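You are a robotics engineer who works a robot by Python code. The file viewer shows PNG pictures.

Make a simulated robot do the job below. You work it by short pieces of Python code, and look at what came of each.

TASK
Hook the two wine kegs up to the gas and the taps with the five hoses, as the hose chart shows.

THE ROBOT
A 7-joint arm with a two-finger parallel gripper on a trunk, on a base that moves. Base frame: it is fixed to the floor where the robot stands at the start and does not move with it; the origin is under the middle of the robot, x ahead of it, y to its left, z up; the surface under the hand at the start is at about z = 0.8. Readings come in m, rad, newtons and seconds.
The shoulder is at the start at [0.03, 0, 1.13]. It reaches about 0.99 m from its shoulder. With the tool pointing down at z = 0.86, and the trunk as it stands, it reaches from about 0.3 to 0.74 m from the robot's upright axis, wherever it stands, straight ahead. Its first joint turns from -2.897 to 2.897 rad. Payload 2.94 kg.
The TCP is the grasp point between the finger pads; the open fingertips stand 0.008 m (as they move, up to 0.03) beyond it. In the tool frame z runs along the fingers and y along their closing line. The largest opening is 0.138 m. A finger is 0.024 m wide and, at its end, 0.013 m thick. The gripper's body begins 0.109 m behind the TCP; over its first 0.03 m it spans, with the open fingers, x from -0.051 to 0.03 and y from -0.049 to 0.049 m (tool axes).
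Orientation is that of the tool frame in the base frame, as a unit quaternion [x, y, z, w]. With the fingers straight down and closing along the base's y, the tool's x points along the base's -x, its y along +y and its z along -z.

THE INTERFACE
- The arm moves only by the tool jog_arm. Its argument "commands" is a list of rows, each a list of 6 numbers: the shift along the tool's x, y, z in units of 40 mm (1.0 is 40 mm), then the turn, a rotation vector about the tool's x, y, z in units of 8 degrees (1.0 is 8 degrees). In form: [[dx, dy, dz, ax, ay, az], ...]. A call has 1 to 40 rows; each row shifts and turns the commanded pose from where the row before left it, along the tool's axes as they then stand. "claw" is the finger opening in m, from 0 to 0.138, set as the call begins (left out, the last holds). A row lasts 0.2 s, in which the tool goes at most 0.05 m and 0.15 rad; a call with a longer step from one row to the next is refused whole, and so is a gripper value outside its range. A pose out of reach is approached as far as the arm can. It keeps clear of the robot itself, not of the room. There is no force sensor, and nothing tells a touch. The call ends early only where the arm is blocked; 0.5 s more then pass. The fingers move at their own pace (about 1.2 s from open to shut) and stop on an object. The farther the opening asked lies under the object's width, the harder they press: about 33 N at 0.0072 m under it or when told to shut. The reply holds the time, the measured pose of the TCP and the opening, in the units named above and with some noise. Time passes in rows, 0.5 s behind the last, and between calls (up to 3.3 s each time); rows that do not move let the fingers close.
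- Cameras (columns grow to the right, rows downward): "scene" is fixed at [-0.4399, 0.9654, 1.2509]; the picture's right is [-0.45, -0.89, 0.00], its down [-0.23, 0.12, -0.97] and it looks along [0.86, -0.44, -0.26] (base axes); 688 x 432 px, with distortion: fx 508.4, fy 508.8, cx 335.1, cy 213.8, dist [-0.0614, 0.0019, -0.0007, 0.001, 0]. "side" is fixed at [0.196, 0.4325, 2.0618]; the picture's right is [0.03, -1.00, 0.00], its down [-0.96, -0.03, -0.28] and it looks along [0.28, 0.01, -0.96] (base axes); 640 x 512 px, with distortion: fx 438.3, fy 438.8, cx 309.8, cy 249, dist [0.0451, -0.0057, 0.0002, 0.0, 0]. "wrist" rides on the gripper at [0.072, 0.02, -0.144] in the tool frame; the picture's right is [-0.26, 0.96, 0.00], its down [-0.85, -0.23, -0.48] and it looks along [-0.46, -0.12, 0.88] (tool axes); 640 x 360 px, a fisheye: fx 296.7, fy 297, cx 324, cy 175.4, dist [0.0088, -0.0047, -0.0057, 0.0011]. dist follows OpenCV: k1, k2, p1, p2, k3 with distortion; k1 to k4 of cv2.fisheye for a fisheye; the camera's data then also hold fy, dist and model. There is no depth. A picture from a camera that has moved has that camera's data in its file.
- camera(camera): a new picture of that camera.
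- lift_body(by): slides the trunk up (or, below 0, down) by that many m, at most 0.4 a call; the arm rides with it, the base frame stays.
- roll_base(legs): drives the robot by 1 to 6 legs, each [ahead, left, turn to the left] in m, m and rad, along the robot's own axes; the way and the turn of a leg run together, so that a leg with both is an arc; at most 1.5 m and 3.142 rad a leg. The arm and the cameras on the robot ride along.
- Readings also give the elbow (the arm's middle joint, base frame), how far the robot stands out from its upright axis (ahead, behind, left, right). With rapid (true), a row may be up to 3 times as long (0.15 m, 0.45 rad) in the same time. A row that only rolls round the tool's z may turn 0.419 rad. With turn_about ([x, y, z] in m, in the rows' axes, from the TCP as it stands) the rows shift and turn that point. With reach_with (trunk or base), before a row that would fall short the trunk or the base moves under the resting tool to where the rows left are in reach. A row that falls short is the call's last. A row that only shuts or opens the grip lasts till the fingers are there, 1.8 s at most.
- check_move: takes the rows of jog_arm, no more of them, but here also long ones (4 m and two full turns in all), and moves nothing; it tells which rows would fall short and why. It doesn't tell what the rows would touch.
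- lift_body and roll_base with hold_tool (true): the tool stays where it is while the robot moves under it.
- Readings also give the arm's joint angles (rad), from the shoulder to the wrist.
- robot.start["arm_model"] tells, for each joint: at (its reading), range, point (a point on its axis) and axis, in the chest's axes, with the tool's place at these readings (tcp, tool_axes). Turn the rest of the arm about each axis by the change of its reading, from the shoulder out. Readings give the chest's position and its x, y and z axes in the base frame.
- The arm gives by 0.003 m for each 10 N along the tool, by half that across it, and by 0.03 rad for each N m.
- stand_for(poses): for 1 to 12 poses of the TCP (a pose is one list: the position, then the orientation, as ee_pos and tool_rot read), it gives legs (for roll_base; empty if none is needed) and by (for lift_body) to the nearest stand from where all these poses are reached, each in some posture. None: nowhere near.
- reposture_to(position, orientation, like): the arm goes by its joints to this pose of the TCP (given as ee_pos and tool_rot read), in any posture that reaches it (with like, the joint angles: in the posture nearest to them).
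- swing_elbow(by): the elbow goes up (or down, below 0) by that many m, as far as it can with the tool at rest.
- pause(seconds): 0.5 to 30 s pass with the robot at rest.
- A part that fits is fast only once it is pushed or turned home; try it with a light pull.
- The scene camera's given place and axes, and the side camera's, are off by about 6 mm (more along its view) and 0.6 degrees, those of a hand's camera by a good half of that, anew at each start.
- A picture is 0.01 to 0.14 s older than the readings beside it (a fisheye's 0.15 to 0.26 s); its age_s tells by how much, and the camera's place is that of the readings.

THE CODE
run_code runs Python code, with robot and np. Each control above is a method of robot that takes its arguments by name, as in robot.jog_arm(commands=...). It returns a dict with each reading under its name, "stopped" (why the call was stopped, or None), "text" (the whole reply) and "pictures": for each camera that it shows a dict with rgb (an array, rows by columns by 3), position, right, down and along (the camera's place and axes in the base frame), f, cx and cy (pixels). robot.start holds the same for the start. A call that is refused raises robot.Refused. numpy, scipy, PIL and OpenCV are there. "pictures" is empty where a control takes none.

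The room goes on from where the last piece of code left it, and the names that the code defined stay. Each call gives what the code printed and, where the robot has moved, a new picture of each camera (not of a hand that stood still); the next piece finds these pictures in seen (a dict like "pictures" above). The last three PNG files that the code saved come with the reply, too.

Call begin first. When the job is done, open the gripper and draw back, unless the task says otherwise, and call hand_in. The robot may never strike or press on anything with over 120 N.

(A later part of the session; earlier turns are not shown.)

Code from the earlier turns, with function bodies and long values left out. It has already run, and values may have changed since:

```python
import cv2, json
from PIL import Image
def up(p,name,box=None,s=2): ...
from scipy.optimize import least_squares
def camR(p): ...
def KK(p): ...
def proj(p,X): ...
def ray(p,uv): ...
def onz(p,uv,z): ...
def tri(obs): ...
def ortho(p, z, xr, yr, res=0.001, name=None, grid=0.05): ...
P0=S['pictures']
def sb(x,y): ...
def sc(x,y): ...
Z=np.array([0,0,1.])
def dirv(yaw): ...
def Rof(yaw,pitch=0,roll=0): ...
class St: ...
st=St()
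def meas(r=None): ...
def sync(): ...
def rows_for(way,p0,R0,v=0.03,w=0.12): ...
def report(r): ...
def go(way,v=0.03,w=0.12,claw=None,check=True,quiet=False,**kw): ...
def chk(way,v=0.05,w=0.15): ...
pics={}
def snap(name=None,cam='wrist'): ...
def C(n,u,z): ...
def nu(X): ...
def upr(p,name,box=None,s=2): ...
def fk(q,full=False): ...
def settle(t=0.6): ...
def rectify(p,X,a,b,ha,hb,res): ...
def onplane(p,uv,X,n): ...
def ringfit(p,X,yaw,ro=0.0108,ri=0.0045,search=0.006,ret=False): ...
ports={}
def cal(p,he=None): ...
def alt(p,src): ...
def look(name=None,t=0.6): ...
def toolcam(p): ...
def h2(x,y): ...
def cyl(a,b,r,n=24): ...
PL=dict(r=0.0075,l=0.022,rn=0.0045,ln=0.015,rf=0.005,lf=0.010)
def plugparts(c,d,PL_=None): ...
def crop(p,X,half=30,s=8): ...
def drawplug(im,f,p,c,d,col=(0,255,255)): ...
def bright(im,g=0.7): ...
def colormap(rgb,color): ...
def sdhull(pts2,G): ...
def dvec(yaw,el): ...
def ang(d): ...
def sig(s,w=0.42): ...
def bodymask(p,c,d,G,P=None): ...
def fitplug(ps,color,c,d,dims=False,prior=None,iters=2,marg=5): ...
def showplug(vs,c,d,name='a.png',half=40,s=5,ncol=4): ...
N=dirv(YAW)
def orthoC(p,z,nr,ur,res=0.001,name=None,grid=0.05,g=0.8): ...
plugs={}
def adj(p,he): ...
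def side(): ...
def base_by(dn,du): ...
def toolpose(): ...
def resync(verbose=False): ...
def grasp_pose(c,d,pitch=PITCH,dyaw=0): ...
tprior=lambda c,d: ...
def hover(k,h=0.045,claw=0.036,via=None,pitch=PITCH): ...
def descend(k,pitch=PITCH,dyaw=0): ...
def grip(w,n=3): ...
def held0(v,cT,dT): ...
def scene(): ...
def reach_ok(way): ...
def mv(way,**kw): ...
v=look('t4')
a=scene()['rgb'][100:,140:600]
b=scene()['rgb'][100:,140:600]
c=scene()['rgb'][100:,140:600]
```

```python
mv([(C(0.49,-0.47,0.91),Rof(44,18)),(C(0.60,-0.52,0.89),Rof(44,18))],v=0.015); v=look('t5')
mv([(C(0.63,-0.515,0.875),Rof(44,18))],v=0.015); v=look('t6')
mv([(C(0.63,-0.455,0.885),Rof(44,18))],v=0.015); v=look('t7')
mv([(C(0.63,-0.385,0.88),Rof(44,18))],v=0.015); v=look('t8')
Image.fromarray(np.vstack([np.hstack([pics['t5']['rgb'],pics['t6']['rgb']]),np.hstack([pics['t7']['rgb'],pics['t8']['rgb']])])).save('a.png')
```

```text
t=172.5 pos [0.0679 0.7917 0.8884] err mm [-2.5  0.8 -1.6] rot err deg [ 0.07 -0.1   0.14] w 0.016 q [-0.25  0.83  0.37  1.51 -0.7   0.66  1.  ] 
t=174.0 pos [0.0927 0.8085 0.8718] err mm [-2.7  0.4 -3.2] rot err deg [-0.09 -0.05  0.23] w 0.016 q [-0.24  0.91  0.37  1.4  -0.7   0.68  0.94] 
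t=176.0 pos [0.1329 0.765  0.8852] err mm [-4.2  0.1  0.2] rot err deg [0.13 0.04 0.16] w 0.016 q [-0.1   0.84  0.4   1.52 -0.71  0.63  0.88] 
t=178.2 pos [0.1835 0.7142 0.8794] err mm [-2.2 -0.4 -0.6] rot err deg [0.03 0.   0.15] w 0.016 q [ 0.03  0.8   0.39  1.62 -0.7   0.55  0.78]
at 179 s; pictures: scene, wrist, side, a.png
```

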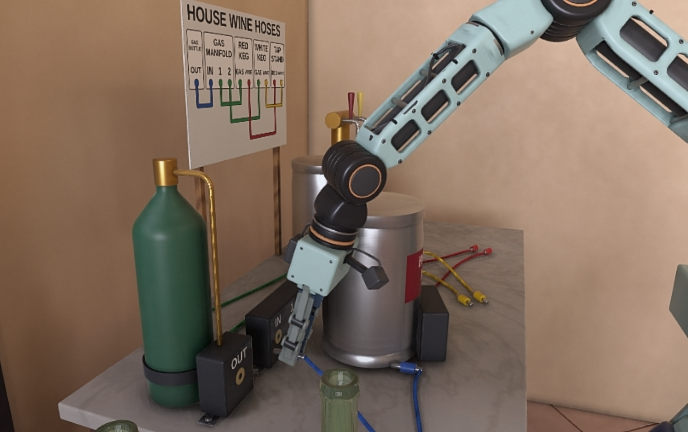

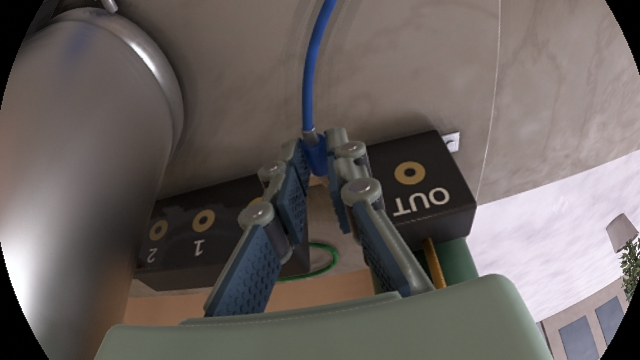

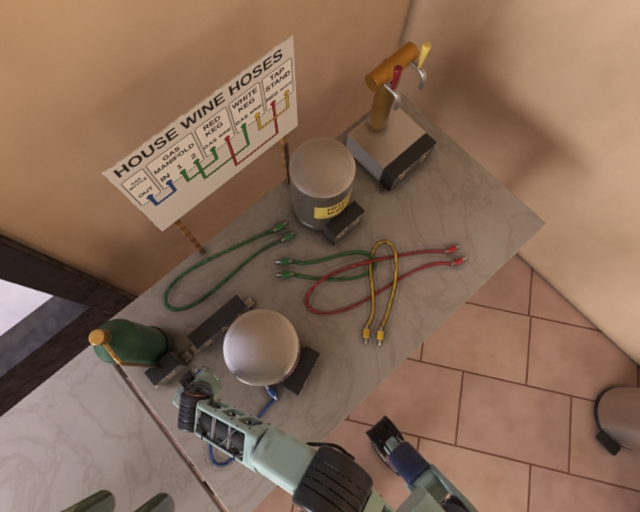

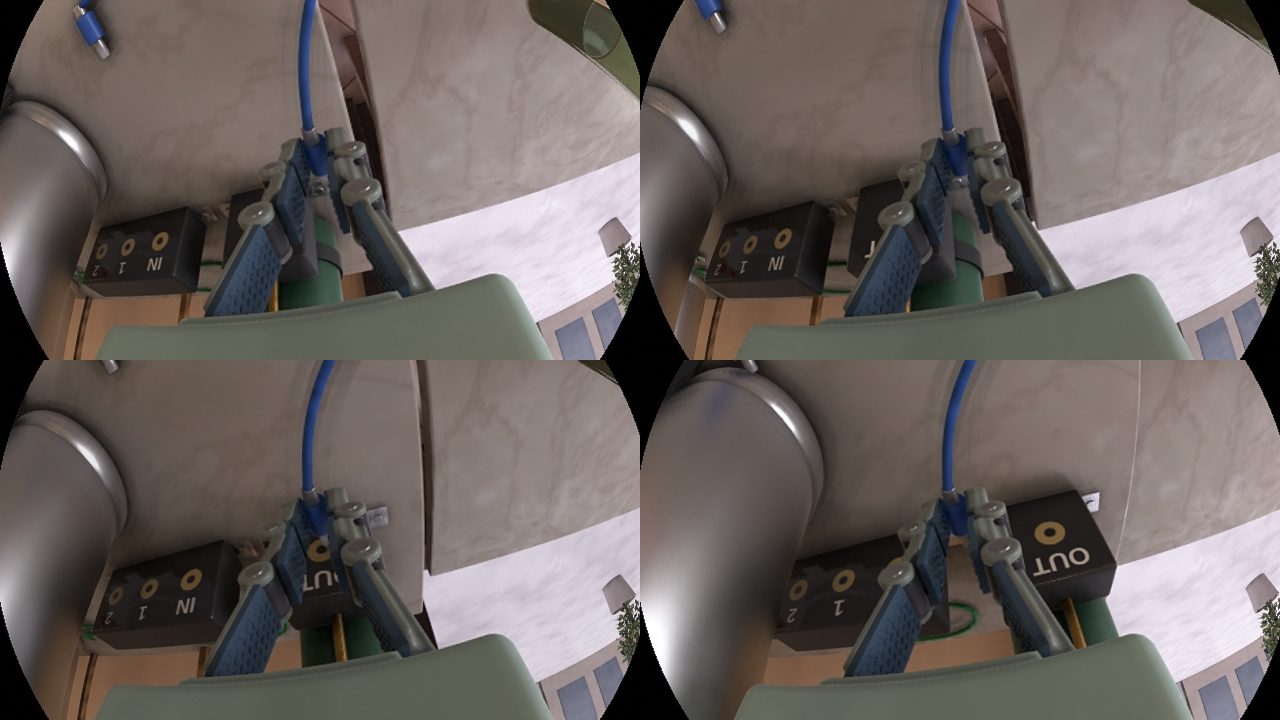

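```python
def polymask(polys,scale=0.5):
    m=np.zeros((360,640),np.uint8)
    for P in polys: cv2.fillPoly(m,[np.round(((np.array(P)+.5)*scale-.5)*8).astype(np.int32)],1,cv2.LINE_8,3)
    return m
LF_=[(603,276),(570,280),(560,322),(525,328),(518,360),(528,400),(485,410),(474,450),(478,470),(405,615),(410,640),(548,625),(565,530),(586,515),(586,490),(606,487),(612,400),(620,330)]
RF_=[(648,260),(690,255),(700,282),(730,285),(742,350),(760,360),(775,410),(875,580),(800,595),(712,490),(690,465),(668,440),(654,370),(652,300)]
PG_=[(600,250),(640,250),(660,300),(660,378),(638,378),(622,352),(605,300)]
BODY_=[(190,720),(220,650),(800,583),(1020,545),(1110,720)]
FM=cv2.dilate(polymask([LF_,RF_,PG_,BODY_]),np.ones((3,3),np.uint8))
def ringfit2(p,X,yaw,mask=None,search=0.005,ro=12.0,ri=4.72):
    a=dirv(yaw-90); res=0.0003; h=0.015+search
    im,Sg,Tg=rectify(p,X,a,-Z,h,h,res)
    q=dict(p); mk=np.full((360,640),255,np.uint8) if mask is None else (1-mask)*255
    if p['rgb'].shape[0]!=360: mk=np.full(p['rgb'].shape[:2],255,np.uint8)
    q['rgb']=mk; ok=rectify(q,X,a,-Z,h,h,res)[0]>240
    f=im.astype(np.float32); g=f[...,0]*0.6+f[...,1]*0.4-f[...,2]*0.8
    Sg=Sg*1e3;Tg=Tg*1e3
    def model(s,t,x,y,w):
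        r=np.hypot(s-x,t-y); return 1/(1+np.exp(np.clip((r-ro)/w,-40,40)))/(1+np.exp(np.clip((ri-r)/w,-40,40)))
    s,t,v=Sg[ok][::3],Tg[ok][::3],g[ok][::3]
    if len(v)<100: return None
    best=(-1,0,0)
    for x in np.arange(-search*1e3,search*1e3+.1,1.0):
        for y in np.arange(-search*1e3,search*1e3+.1,1.0):
            sel=np.hypot(s-x,t-y)<ro+3
            if sel.sum()<100: continue
            m=model(s[sel],t[sel],x,y,0.7)
            if m.std()<0.1: continue
            cc=np.corrcoef(m,v[sel])[0,1]
            if cc>best[0]: best=(cc,x,y)
    if best[0]<0.5: return None
    _,x,y=best; disk=np.hypot(Sg-x,Tg-y)<ro+3; sel=ok&disk
    s,t,v=Sg[sel][::2],Tg[sel][::2],g[sel][::2]
    o=least_squares(lambda z:z[2]+z[3]*model(s,t,z[0],z[1],z[4])-v,[x,y,v.min(),np.ptp(v),0.6],bounds=([-30,-30,-99,1,0.2],[30,30,99,300,2.5])); z=o.x
    Xc=X+a*z[0]/1e3-Z*z[1]/1e3
    return dict(uv=proj(p,Xc),off=z[:2],X=Xc,q=np.sqrt(np.mean(o.fun**2))/z[3],vis=sel.sum()/disk.sum(),im=im,ok=ok,amp=z[3])
pyaw={k:44.0 for k in ['WG','WW','TR','TW','OUT','IN','M1','M2']}
def locate(k,views,iters=2,zprior=0.8452,search=0.006,show=None):
    X=ports[k]
    for it in range(iters):
        ob=[];T=[]
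        for n_,mask in views:
            r=ringfit2(pics[n_],X,pyaw[k],mask,search)
            if r and r['q']<0.1 and r['vis']>0.45: ob.append((n_,r))
        o=least_squares(lambda x:np.concatenate([np.ravel([(proj(pics[n_],x)-r['uv'])*r['vis'] for n_,r in ob]),[(x[2]-zprior)*300]]),X,x_scale=0.001); X=o.x
    ports[k]=X
    print(k,nu(X),[(n_,round(r['vis'],2),tuple(np.round(proj(pics[n_],X)-r['uv'],1).tolist())) for n_,r in ob])
    return ob
ports['OUT']=onplane(pics['t8'],(409,173),C(0.69,0,0),N)
ports['IN']=onplane(pics['t7'],(191,219),C(0.69,0,0),N)
ports['M1']=onplane(pics['t8'],(203,220),C(0.69,0,0),N)
ports['M2']=onplane(pics['t8'],(159,230),C(0.69,0,0),N)
V=[('t%d'%i,FM) for i in range(1,9)]+[('l2',None)]
for k in ['OUT','IN','M1','M2']: locate(k,V,search=0.008)
```

```text
OUT [ 0.6879 -0.4481  0.846 ] [('t3', np.float64(0.59), (0.4, 0.2)), ('t8', np.float64(1.0), (-0.1, -0.1))]
IN [ 0.6907 -0.3221  0.8437] [('t1', np.float64(1.0), (-0.5, -0.7)), ('t2', np.float64(1.0), (0.1, 0.7)), ('t3', np.float64(1.0), (0.6, 0.5)), ('t5', np.float64(1.0), (-0.1, -0.2)), ('t6', np.float64(1.0), (-0.1, 0.0)), ('t7', np.float64(1.0), (-0.0, -0.4))]
M1 [ 0.6906 -0.2672  0.8435] [('t1', np.float64(1.0), (-0.5, -0.8)), ('t2', np.float64(1.0), (0.2, 0.6)), ('t3', np.float64(1.0), (0.6, 0.4)), ('t4', np.float64(1.0), (0.5, -0.3)), ('t5', np.float64(1.0), (-0.2, -0.2)), ('t6', np.float64(1.0), (-0.1, 0.1)), ('t7', np.float64(1.0), (0.1, -0.4)), ('t8', np.float64(1.0), (-0.5, 0.4))]
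M2 [ 0.6888 -0.2143  0.8448] [('t3', np.float64(1.0), (0.5, 0.4)), ('t5', np.float64(1.0), (-0.4, -0.2)), ('t7', np.float64(1.0), (-0.0, -0.4)), ('t8', np.float64(1.0), (-0.1, 0.2))]
at 179 s; pictures: none, as the robot has not moved
```

```python
mv([(C(0.625,-0.448,0.870),Rof(44,18))],v=0.015); resync(True); v=look('t9')
def avgpic(cam,n=4):
    ps=[robot.camera(camera=cam)['pictures'][cam] for i in range(n)]
    p=dict(ps[0]); p['rgb']=np.mean([q['rgb'].astype(float) for q in ps],0).round().astype(np.uint8); return p
sc0=avgpic('scene')
ob=[]
for k,uv0 in [('OUT',(240,376))]:
    ob.append((ports[k],ringfit2(sc0,onplane(sc0,uv0,ports[k],N),44,None,0.004)['uv']))
for k,uv0 in [('IN',(278,336.5)),('M1',(291.5,322)),('M2',(304,309))]:
    r=ringfit2(P0['scene'],onplane(sc0,uv0,ports[k],N),44,None,0.004)
    if r: ob.append((ports[k],r['uv'])); print(k,r['uv'],r['q'])
for k,uv0 in [('YA',(479,296)),('YB',(463,299)),('RF',(474,247.3)),('RN',(487,250.5))]:
    c,d,col=plugs[k]; c0=onz(sc0,uv0,0.808)
    c2,d2,P,e=fitplug([P0['scene']],col,c0,d,prior=lambda cc,dd:[(cc[2]-0.808)*5000,dd[2]*50,np.cross(dd,d)[2]*50],marg=3,iters=3)
    ob.append((c,proj(sc0,c2)))
o=least_squares(lambda h:np.concatenate([np.ravel([proj(adj(sc0,h),c)-uv for c,uv in ob]),h[:3]/0.008*0.3,h[3:]/0.01*0.3]),np.zeros(6),x_scale=0.001,loss='soft_l1',f_scale=0.5)
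HC=o.x; print(HC,np.round(o.fun[:-6],2))
def scene(n=1): return adj(avgpic('scene',n),HC)
SC=adj(sc0,HC)
cT=np.array([-0.0035,0.0007,0.0248]); dT=np.array([-0.9526,0,0.3041])
w=cal(avgpic('wrist'))
c,d=held0(w,cT,dT)
Image.fromarray(np.hstack([showplug([w],c,d,None,40,9),showplug([SC],c,d,None,30,12)])).save('a.png')
Image.fromarray(np.hstack([bright(crop(w,c,40,9)[0]),bright(crop(SC,c,30,12)[0])])).save('b.png')
```

```text
t=180.1 pos [0.1362 0.7561 0.8688] err mm [-2.2 -0.3 -1.2] rot err deg [-0.07 -0.02 -0.02] w 0.016 q [-0.12  0.84  0.35  1.56 -0.71  0.58  0.89] 
resync [-2.2 -0.2 -1.1] [0.07 0.01 0.03]
IN [278.0457 335.9994] 0.11973914105423901
M1 [291.696  321.7234] 0.17694975148879022
M2 [304.0708 308.7067] 0.174944803496111
[-0.0076  0.0031  0.0058  0.004   0.0019 -0.0126] [ 1.13 -0.19 -0.42  0.11 -0.34  0.06 -0.07  0.14  0.13  0.12 -0.17 -0.14  0.18 -0.47  0.06  0.29]
at 181 s; pictures: scene, wrist, side, a.png, b.png
```

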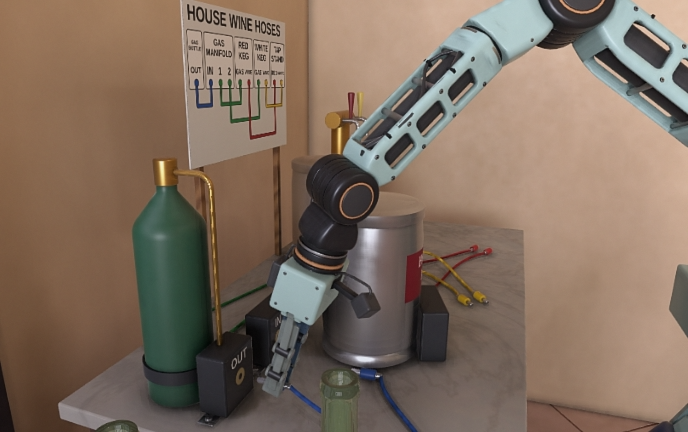

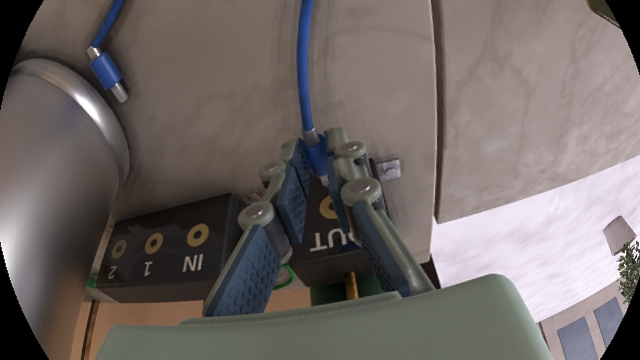

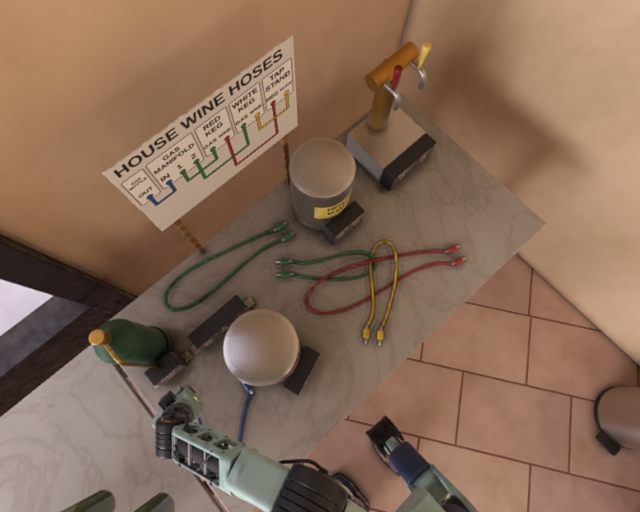

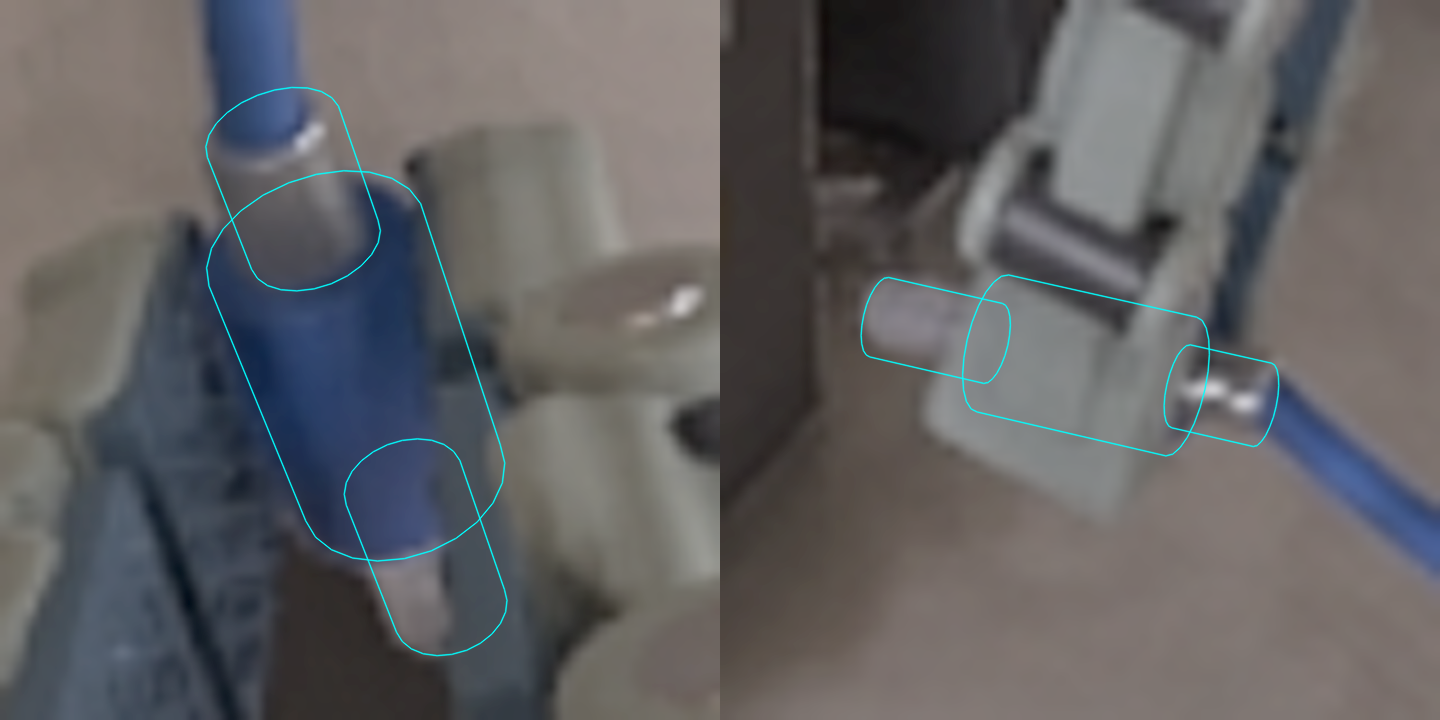

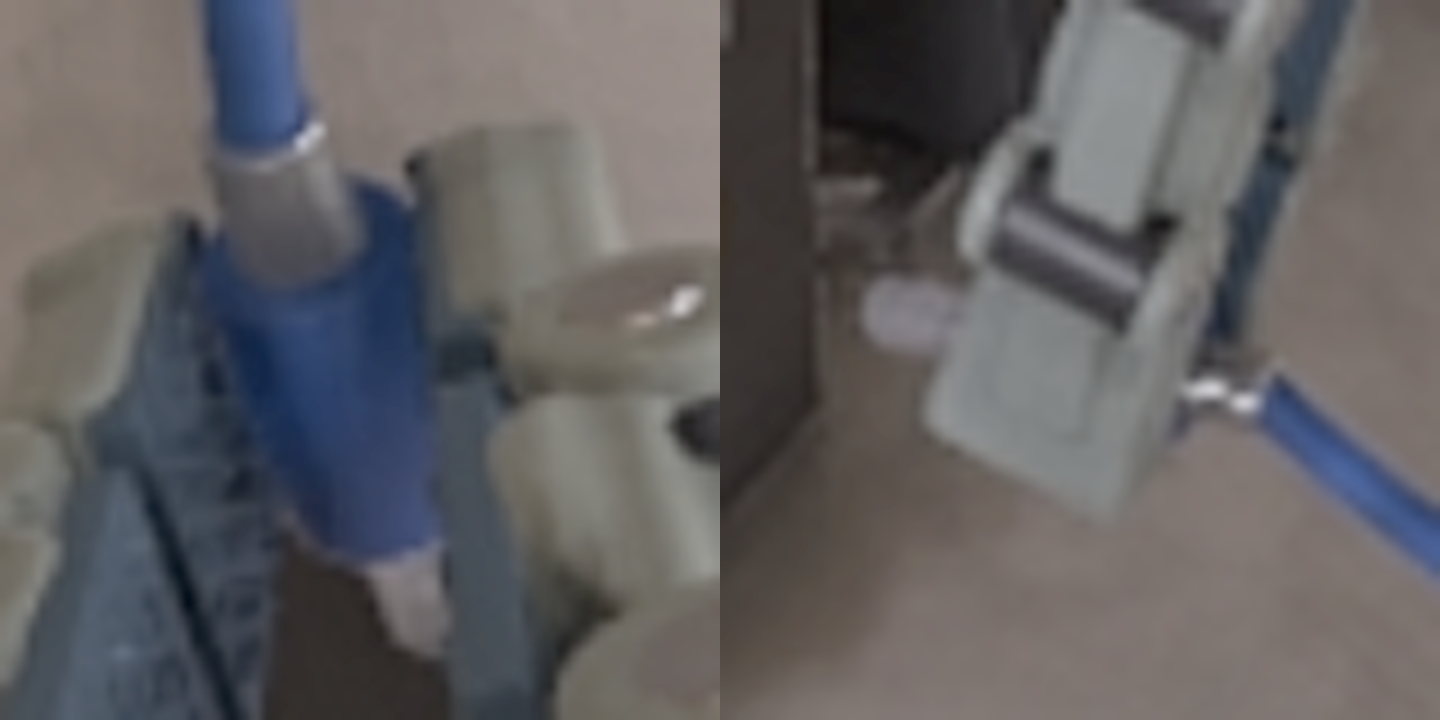

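```python
held=St(); held.c=cT.copy(); held.d=dT/np.linalg.norm(dT)
def tipT(): return held.c+held.d*(PL['l']/2+PL['ln'])
def Rins(k):
    # tool rotation that lays the held plug along the port's axis
    pitch=np.degrees(np.arctan2(held.d[2],-held.d[0])); dy=np.degrees(np.arcsin(held.d[1]))
    return Rof(pyaw[k]-dy,pitch)
def tiperr(k):
    pt,Rt=toolpose(); tip=pt+Rt@tipT(); a=dirv(pyaw[k]); e=tip-ports[k]
    dd=Rt@held.d; y_,el=ang(dd)
    return np.array([e@a,e@dirv(pyaw[k]-90),e[2]]),np.array([y_-pyaw[k],el])
def shift(k,e,v=0.004,**kw):
    return go((st.p+dirv(pyaw[k])*e[0]+dirv(pyaw[k]-90)*e[1]+Z*e[2],None),v=v,quiet=True,**kw)
def align(k,depth=-0.004,tol=0.0005,n=8,first=True):
    if first:
        R=Rins(k); go((ports[k]+dirv(pyaw[k])*(depth-0.003)-R@tipT(),R),v=0.008,quiet=True)
    for i in range(n):
        settle(0.5); e,a=tiperr(k); print(' tip err mm',np.round(e*1e3,1),'ang',np.round(a,1))
        de=np.array([depth,0,0])-e
        if np.hypot(de[1],de[2])<tol and abs(de[0])<0.0025: return True
        shift(k,de*np.array([0.7,0.8,0.8]))
    return False
def showport(k,name='a.png',sc=False):
    w=cal(avgpic('wrist',2)); c,d=held0(w,held.c,held.d); out=[]
    for p,half,s in [(w,40,9)]+([(scene(3),30,12)] if sc else []):
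        im,f=crop(p,c+d*0.012,half,s); im=bright(im); raw=im.copy(); drawplug(im,f,p,c,d)
        t=np.linspace(0,2*np.pi,40)[:,None]
        for r in (0.012,0.00472):
            cv2.polylines(im,[np.round(f(proj(p,ports[k]+r*(np.cos(t)*dirv(pyaw[k]-90)+np.sin(t)*Z)))*8).astype(np.int32)],True,(255,0,255),1,cv2.LINE_AA,3)
        out+=[im] if sc else [im,raw]
    Image.fromarray(np.hstack(out)).save(name); return w
ports['OUT']=ports['OUT']+N*0.001-Z*0.0005
align('OUT',-0.005); showport('OUT',sc=True);
```

```text
tip err mm [-6.9  0.5 -0.8] ang [0.1 0.2]
 tip err mm [-5.7 -2.  -0.5] ang [0.  0.3]
 tip err mm [-5.8  0.   0.5] ang [0.2 0.2]
at 185 s; pictures: scene, wrist, side, a.png
```

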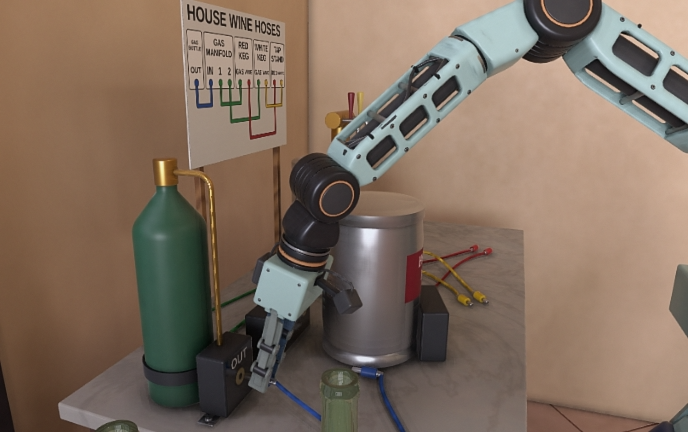

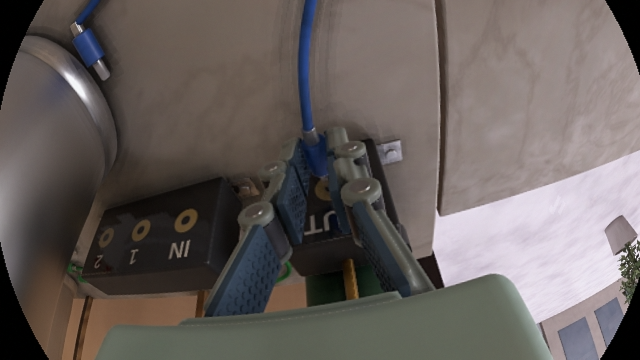

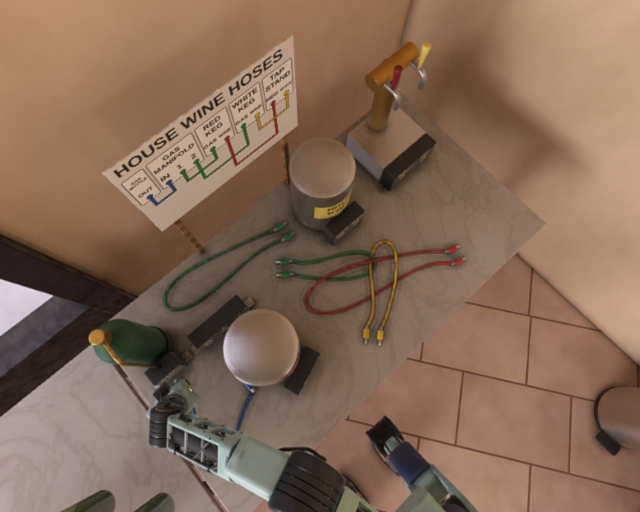

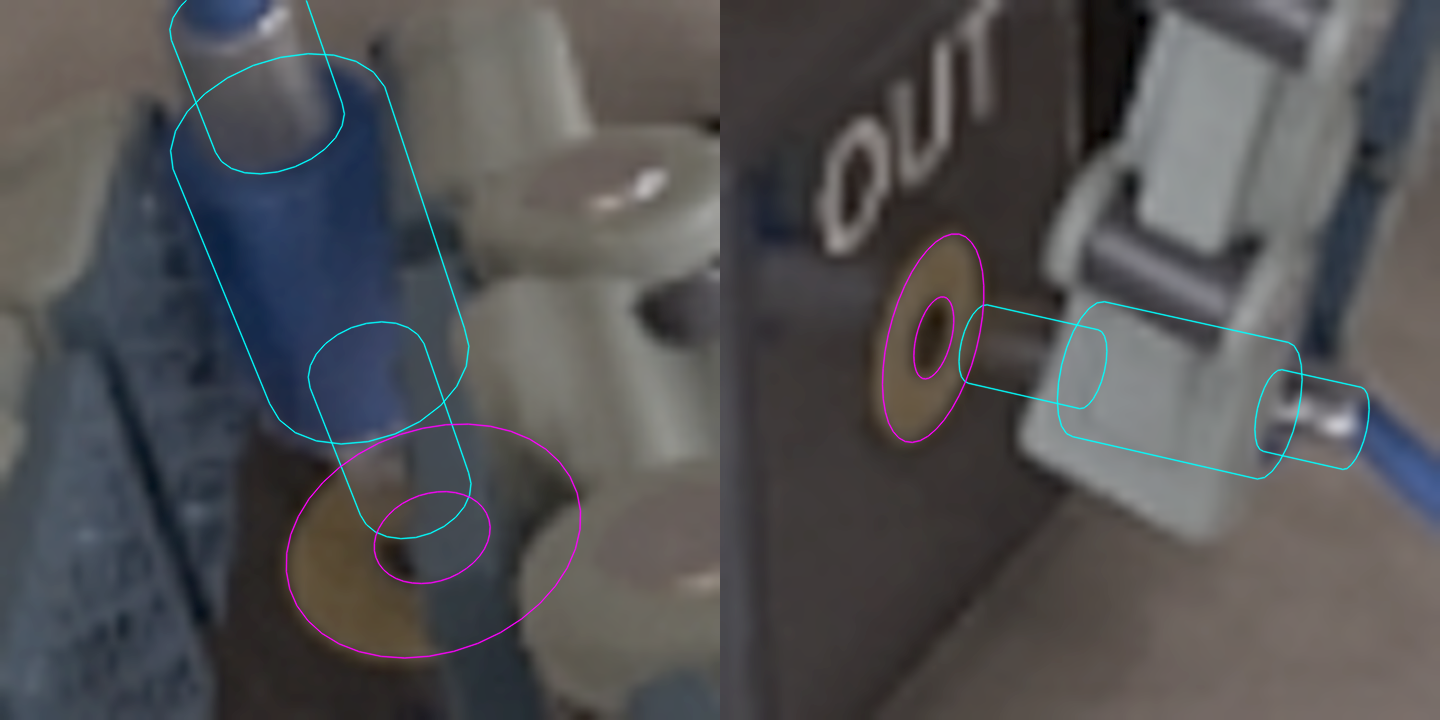

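```python
def push(k,to,step=0.003,maxlag=0.004,trim=True):
    e0,_=tiperr(k); aim=e0[0]; e=e0
    while aim<to-1e-5:
        s=min(step,to-aim); aim+=s
        lat=-0.5*e[1:] if (trim and e[0]<0.0) else np.zeros(2)
        shift(k,[s,lat[0],lat[1]],v=0.003); settle(0.5); e,a=tiperr(k)
        print(' aim %.1f tip'%(aim*1e3),np.round(e*1e3,1),'lag %.1f'%((aim-e[0])*1e3),'ang',np.round(a,1),'w',st.last['gripper_width'])
        if aim-e[0]>maxlag: break
    return aim,e
aim,e=push('OUT',0.010); showport('OUT',sc=True);
```

```text
aim -2.8 tip [-2.5  1.6  1.1] lag -0.3 ang [0.2 0.2] w 0.016
 aim 0.2 tip [1.  0.8 0.7] lag -0.8 ang [0.1 0.2] w 0.016
 aim 3.2 tip [ 2.8 -0.3 -0.6] lag 0.4 ang [ 0.  -0.3] w 0.016
 aim 6.2 tip [ 5.5  0.5 -1. ] lag 0.7 ang [-0.1 -0.3] w 0.016
 aim 9.2 tip [10.3  0.  -1.6] lag -1.0 ang [ 0.1 -0.3] w 0.016
 aim 10.0 tip [10.3 -0.  -1.6] lag -0.3 ang [ 0.1 -0.4] w 0.016
at 191 s; pictures: scene, wrist, side, a.png
```

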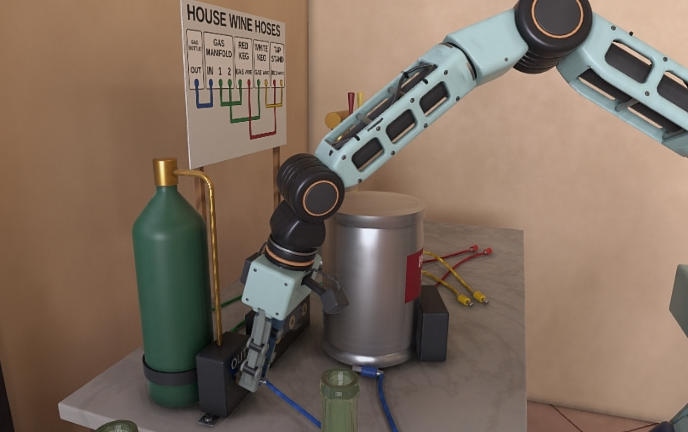

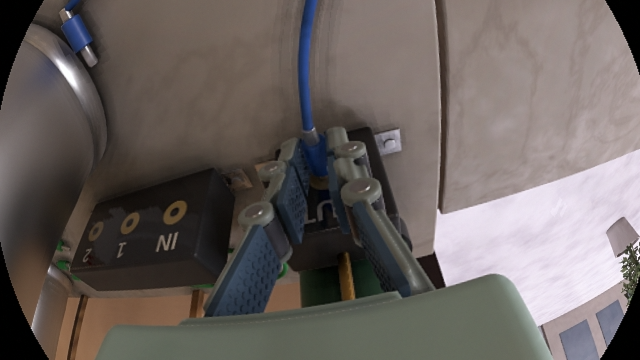

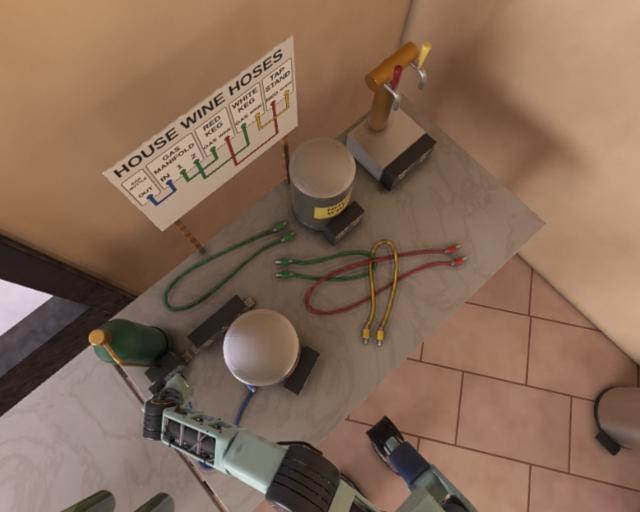

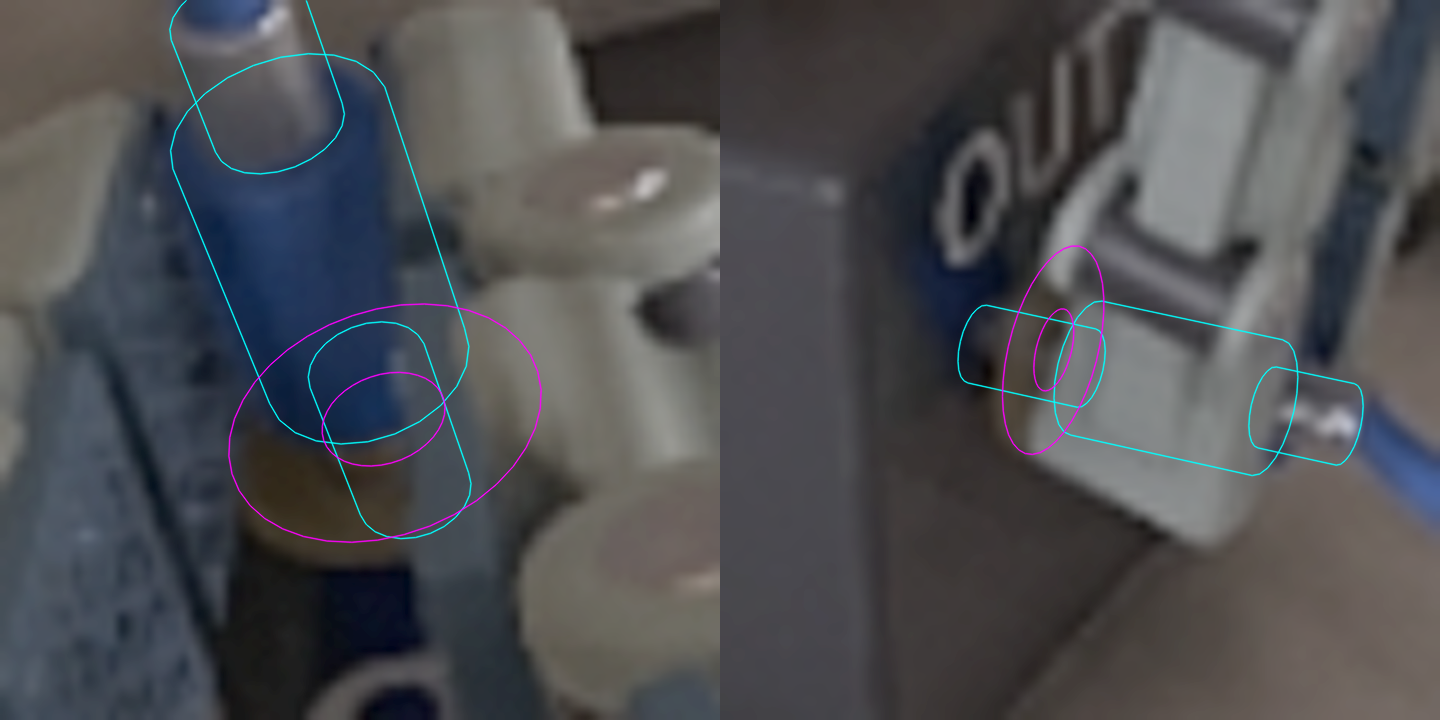

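```python
def visoff(w,ks,verbose=False,mask=None):
    ob=[]
    for k in ks:
        r=ringfit2(w,ports[k],pyaw[k],FM if mask is None else mask,0.004)
        if r and r['q']<0.13 and r['vis']>0.15: ob.append((k,r))
    if not ob: return np.zeros(3),[]
    def res(t):
        q=dict(w); q['position']=w['position']+t
        return np.concatenate([np.ravel([(proj(q,ports[k])-r['uv'])*np.sqrt(r['vis'])/0.3 for k,r in ob]),t/0.0012])
    o=least_squares(res,np.zeros(3),x_scale=0.001)
    if verbose: print('  rings',[(k,round(r['vis'],2),np.round(r['off'],1).tolist()) for k,r in ob])
    return o.x,ob
def tiperr(k,ks=None,verbose=False):
    w=cal(robot.camera(camera='wrist')['pictures']['wrist']); pt,Rt=w['tool']
    t,ob=visoff(w,NEAR.get(k,[k]) if ks is None else ks,verbose)
    tip=pt+t+Rt@tipT(); a=dirv(pyaw[k]); e=tip-ports[k]
    dd=Rt@held.d; y_,el=ang(dd); st.vis=np.array([t@a,t@dirv(pyaw[k]-90),t[2]]); st.w=w
    return np.array([e@a,e@dirv(pyaw[k]-90),e[2]]),np.array([y_-pyaw[k],el])
NEAR={'OUT':['OUT','IN','M1']}
e,a=tiperr('OUT',verbose=True); print(e*1e3,st.vis*1e3)
def push(k,to,step=0.003,maxlag=0.004,trim=True,aim=None):
    e,_=tiperr(k); aim=e[0] if aim is None else aim
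    while aim<to-1e-5:
        s=min(step,to-aim); aim+=s
        lat=-0.4*e[1:] if (trim and e[0]<0.0) else np.zeros(2)
        shift(k,[s,lat[0],lat[1]],v=0.003); settle(0.5); e,a=tiperr(k)
        print(' aim %.1f tip'%(aim*1e3),np.round(e*1e3,1),'lag %.1f'%((aim-e[0])*1e3),'ang',np.round(a,1),'vis',np.round(st.vis*1e3,1),'w',st.last['gripper_width'])
        if aim-e[0]>maxlag: break
    return aim,e
aim,e=push('OUT',0.0175,step=0.002,aim=0.010,maxlag=0.005); showport('OUT',sc=True);
```

```text
rings [('IN', np.float64(1.0), [-1.4, -2.1]), ('M1', np.float64(1.0), [-1.9, -2.2])]
[ 9.159   0.1793 -2.5566] [-1.1174  0.1826 -0.9724]
 aim 12.0 tip [10.5 -0.2 -2.1] lag 1.5 ang [ 0.  -0.5] vis [ 0.7 -0.1  0.1] w 0.016
 aim 14.0 tip [11.4 -0.1 -2.1] lag 2.6 ang [ 0.1 -0.5] vis [ 0.1 -0.6 -1. ] w 0.016
 aim 16.0 tip [12.9  0.4 -2.5] lag 3.1 ang [ 0.  -0.7] vis [ 0.9 -0.1  0.7] w 0.016
 aim 17.5 tip [12.5 -0.3 -2.1] lag 5.0 ang [ 0.2 -0.8] vis [ 1.1 -0.7 -0.3] w 0.016
at 195 s; pictures: scene, wrist, side, a.png
```

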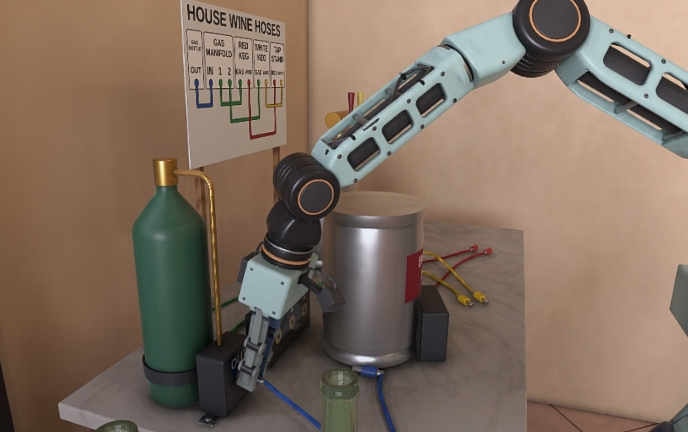

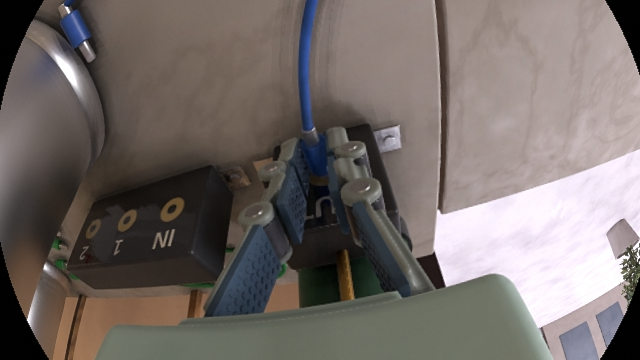

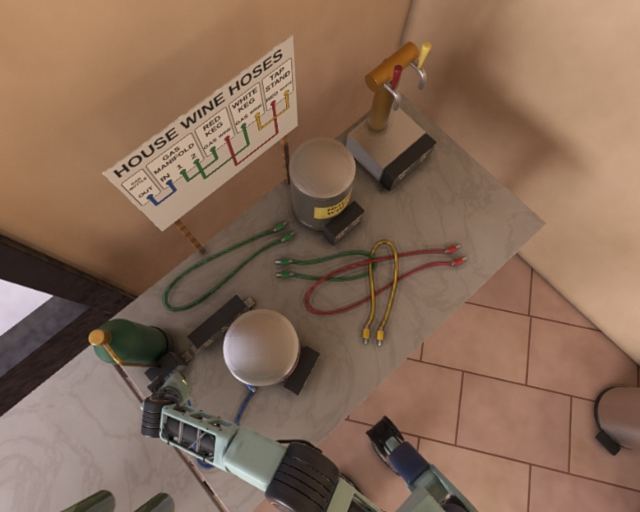

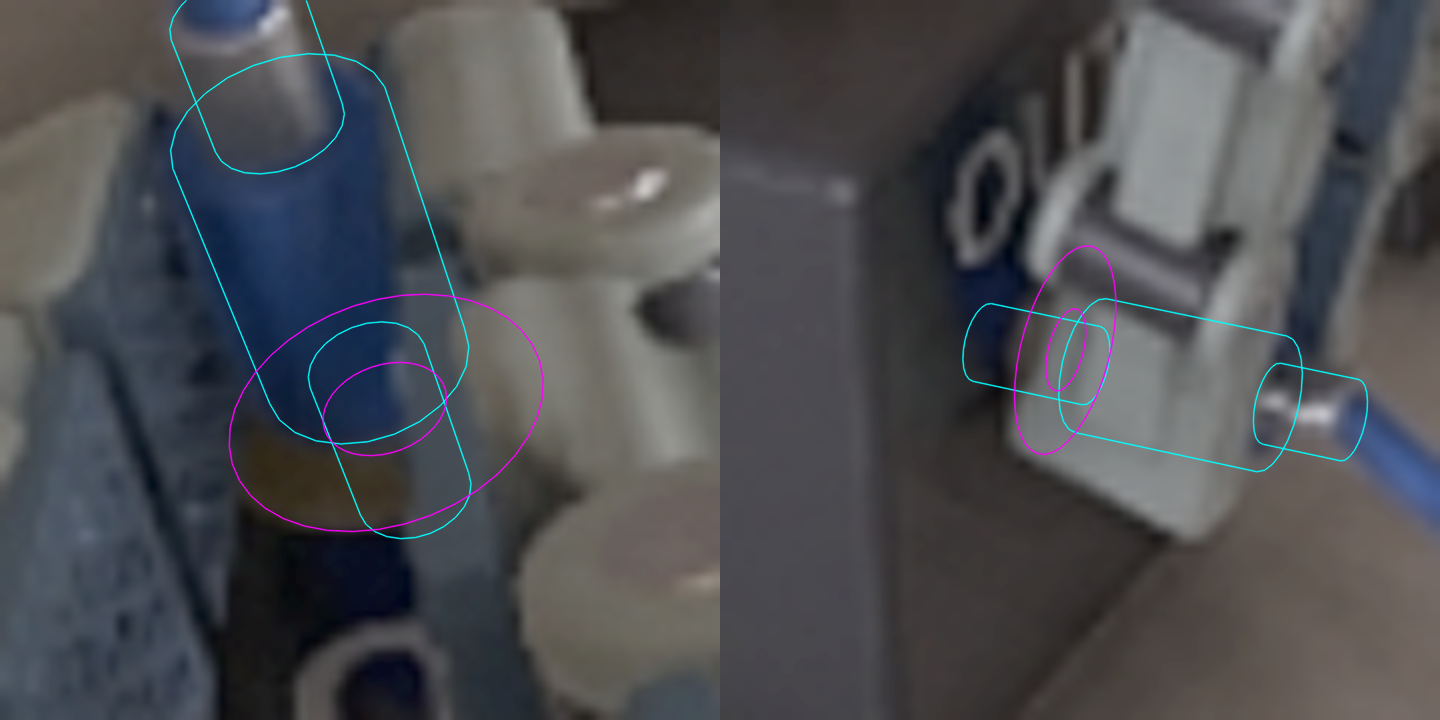

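```python
GAP=(1-cv2.dilate(polymask([LF_,RF_,[(600,250),(640,250),(660,300),(660,352),(638,355),(622,352),(605,300)]]),np.ones((3,3),np.uint8))).astype(bool)
def ringdepth(w=None,d0=0.012):
    # depth of the nose in the socket, from the ring's outer edge seen between the fingers
    w=w or cal(avgpic('wrist',3)); T=toolcam(w); d=held.d
    ys,xs=np.nonzero(GAP[170:215,305:335]); ys=ys+170; xs=xs+305
    f=w['rgb'][ys,xs].astype(float); g=f[:,0]*0.6+f[:,1]*0.4-f[:,2]*0.8
    rays=np.array([ray(T,(x,y)) for x,y in zip(xs,ys)])
    bp=proj(T,plugparts(held.c,held.d)[0]); npts=proj(T,plugparts(held.c,held.d)[1])
    G=np.stack([xs,ys],1); free=sdhull(bp,G)>2.0
    if d0<0.008: free&=sdhull(npts,G)>1.0
    def rad(dep):
        X=tipT()-d*dep; s=((X-T['position'])@d)/(rays@d); return np.linalg.norm(T['position']+rays*s[:,None]-X,axis=1)*1e3
    best=None
    for dep in np.arange(d0-0.007,d0+0.0071,0.0001):
        r=rad(dep); sel=free&(rad(d0)>6)&(rad(d0)<18)
        m=1/(1+np.exp((r[sel]-12)/0.5))
        if m.std()<0.05: continue
        cc=np.corrcoef(m,np.maximum(g[sel],0))[0,1]
        if best is None or cc>best[1]: best=(dep,cc)
    return best
def stepaim(k,s):
    shift(k,[s,0,0],v=0.002); settle(0.5); st.aim+=s; e,a=tiperr(k); dep,cc=ringdepth()
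    print(' aim %.1f ringdepth %.1f (cc %.2f) tip'%(st.aim*1e3,dep*1e3,cc),np.round(e*1e3,1),'ang',np.round(a,1),'w',st.last['gripper_width']); return dep
st.aim=0.0175; print(ringdepth())
for s in [0.0015,0.0015,-0.003,-0.003,-0.002,-0.001,-0.001,-0.001]: stepaim('OUT',s)
showport('OUT',sc=True);
```

```text
(np.float64(0.010200000000000015), np.float64(0.9730289248162077))
 aim 19.0 ringdepth 10.8 (cc 0.98) tip [12.8 -0.6 -1.9] ang [ 0.2 -0.8] w 0.016
 aim 20.5 ringdepth 13.1 (cc 0.98) tip [15.9  0.3 -2.6] ang [ 0.2 -0.6] w 0.016
 aim 17.5 ringdepth 13.0 (cc 0.98) tip [15.9  0.3 -2.6] ang [ 0.1 -0.5] w 0.016
 aim 14.5 ringdepth 12.9 (cc 0.98) tip [15.3 -0.5 -1.6] ang [ 0.  -0.2] w 0.016
 aim 12.5 ringdepth 12.8 (cc 0.98) tip [15.2 -0.3 -2. ] ang [ 0.1 -0.1] w 0.016
 aim 11.5 ringdepth 12.8 (cc 0.98) tip [15.6 -0.1 -2.1] ang [0.1 0.1] w 0.016
 aim 10.5 ringdepth 12.3 (cc 0.98) tip [15.4  0.2 -2.3] ang [0.1 0.1] w 0.016
 aim 9.5 ringdepth 11.7 (cc 0.98) tip [14.9  0.2 -2.4] ang [0.1 0.1] w 0.016
at 203 s; pictures: scene, wrist, side, a.png
```

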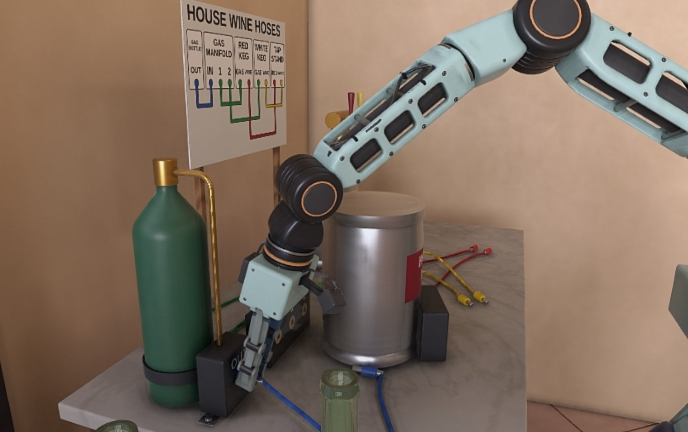

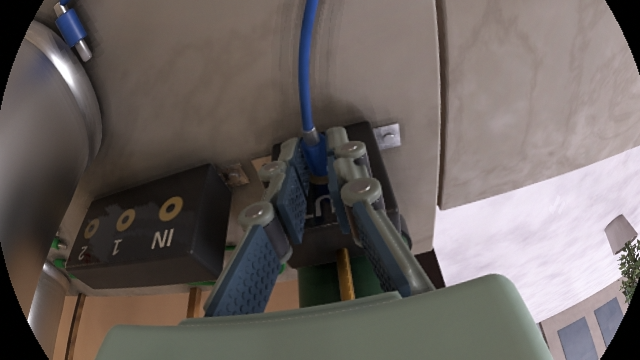

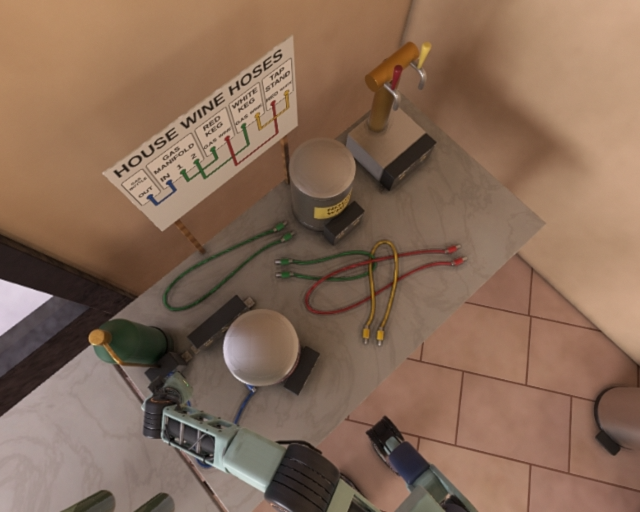

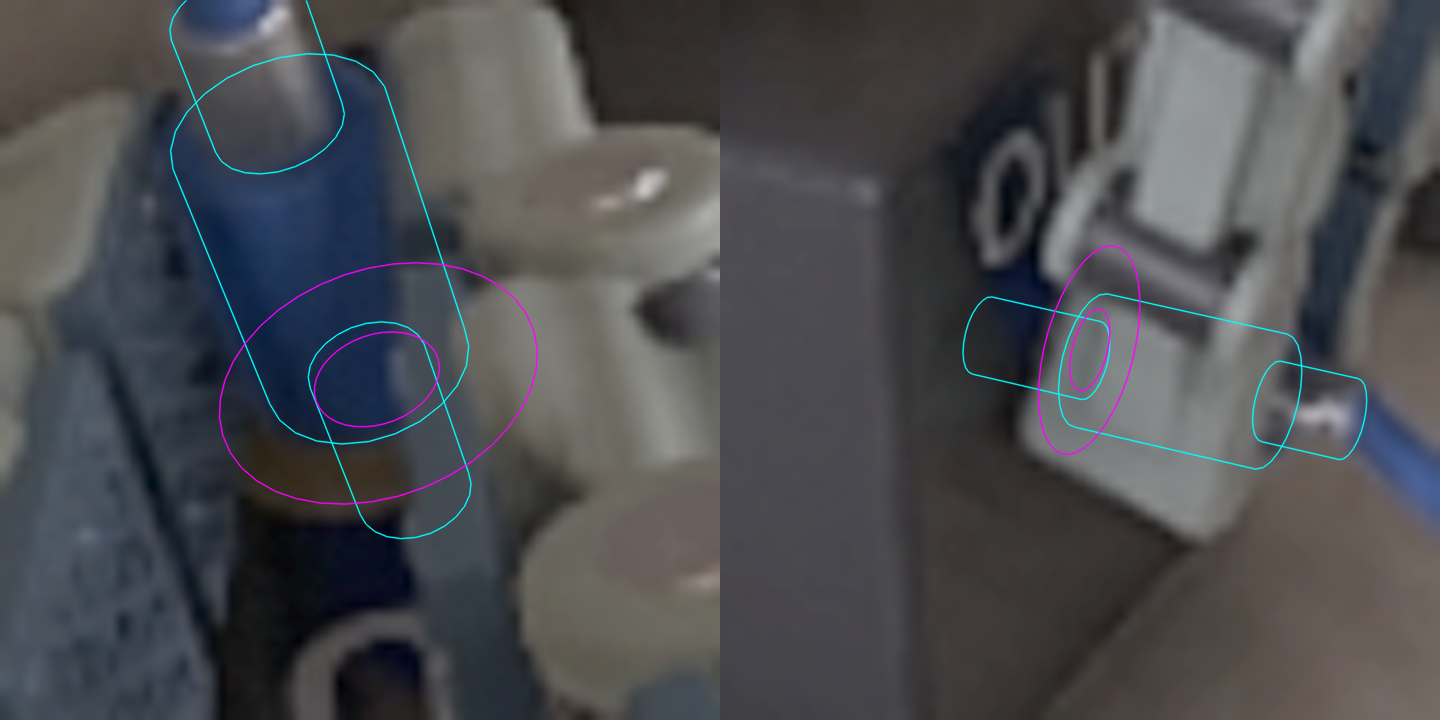

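```python
for s in [0.004,0.003,0.002,0.002,0.0015,0.0015,-0.004,-0.004]: stepaim('OUT',s)
showport('OUT',sc=True);
```

```text
aim 13.5 ringdepth 11.8 (cc 0.98) tip [14.3 -0.2 -2. ] ang [ 0.1 -0.2] w 0.016
 aim 16.5 ringdepth 11.9 (cc 0.98) tip [14.5 -0.1 -2.3] ang [-0.  -0.4] w 0.016
 aim 18.5 ringdepth 12.2 (cc 0.98) tip [14.7 -0.1 -2.1] ang [ 0.1 -0.7] w 0.016
 aim 20.5 ringdepth 13.6 (cc 0.98) tip [16.2  0.2 -2.7] ang [-0.  -0.8] w 0.016
 aim 22.0 ringdepth 14.4 (cc 0.98) tip [16.8  0.2 -2.5] ang [ 0.  -0.9] w 0.016
 aim 23.5 ringdepth 14.4 (cc 0.98) tip [17.   0.1 -2.4] ang [-0.2 -0.9] w 0.016
 aim 19.5 ringdepth 14.3 (cc 0.98) tip [16.2 -0.4 -2.1] ang [ 0.  -0.7] w 0.016
 aim 15.5 ringdepth 14.2 (cc 0.98) tip [16.6 -0.1 -2.2] ang [-0.  -0.4] w 0.016
at 211 s; pictures: scene, wrist, side, a.png
```

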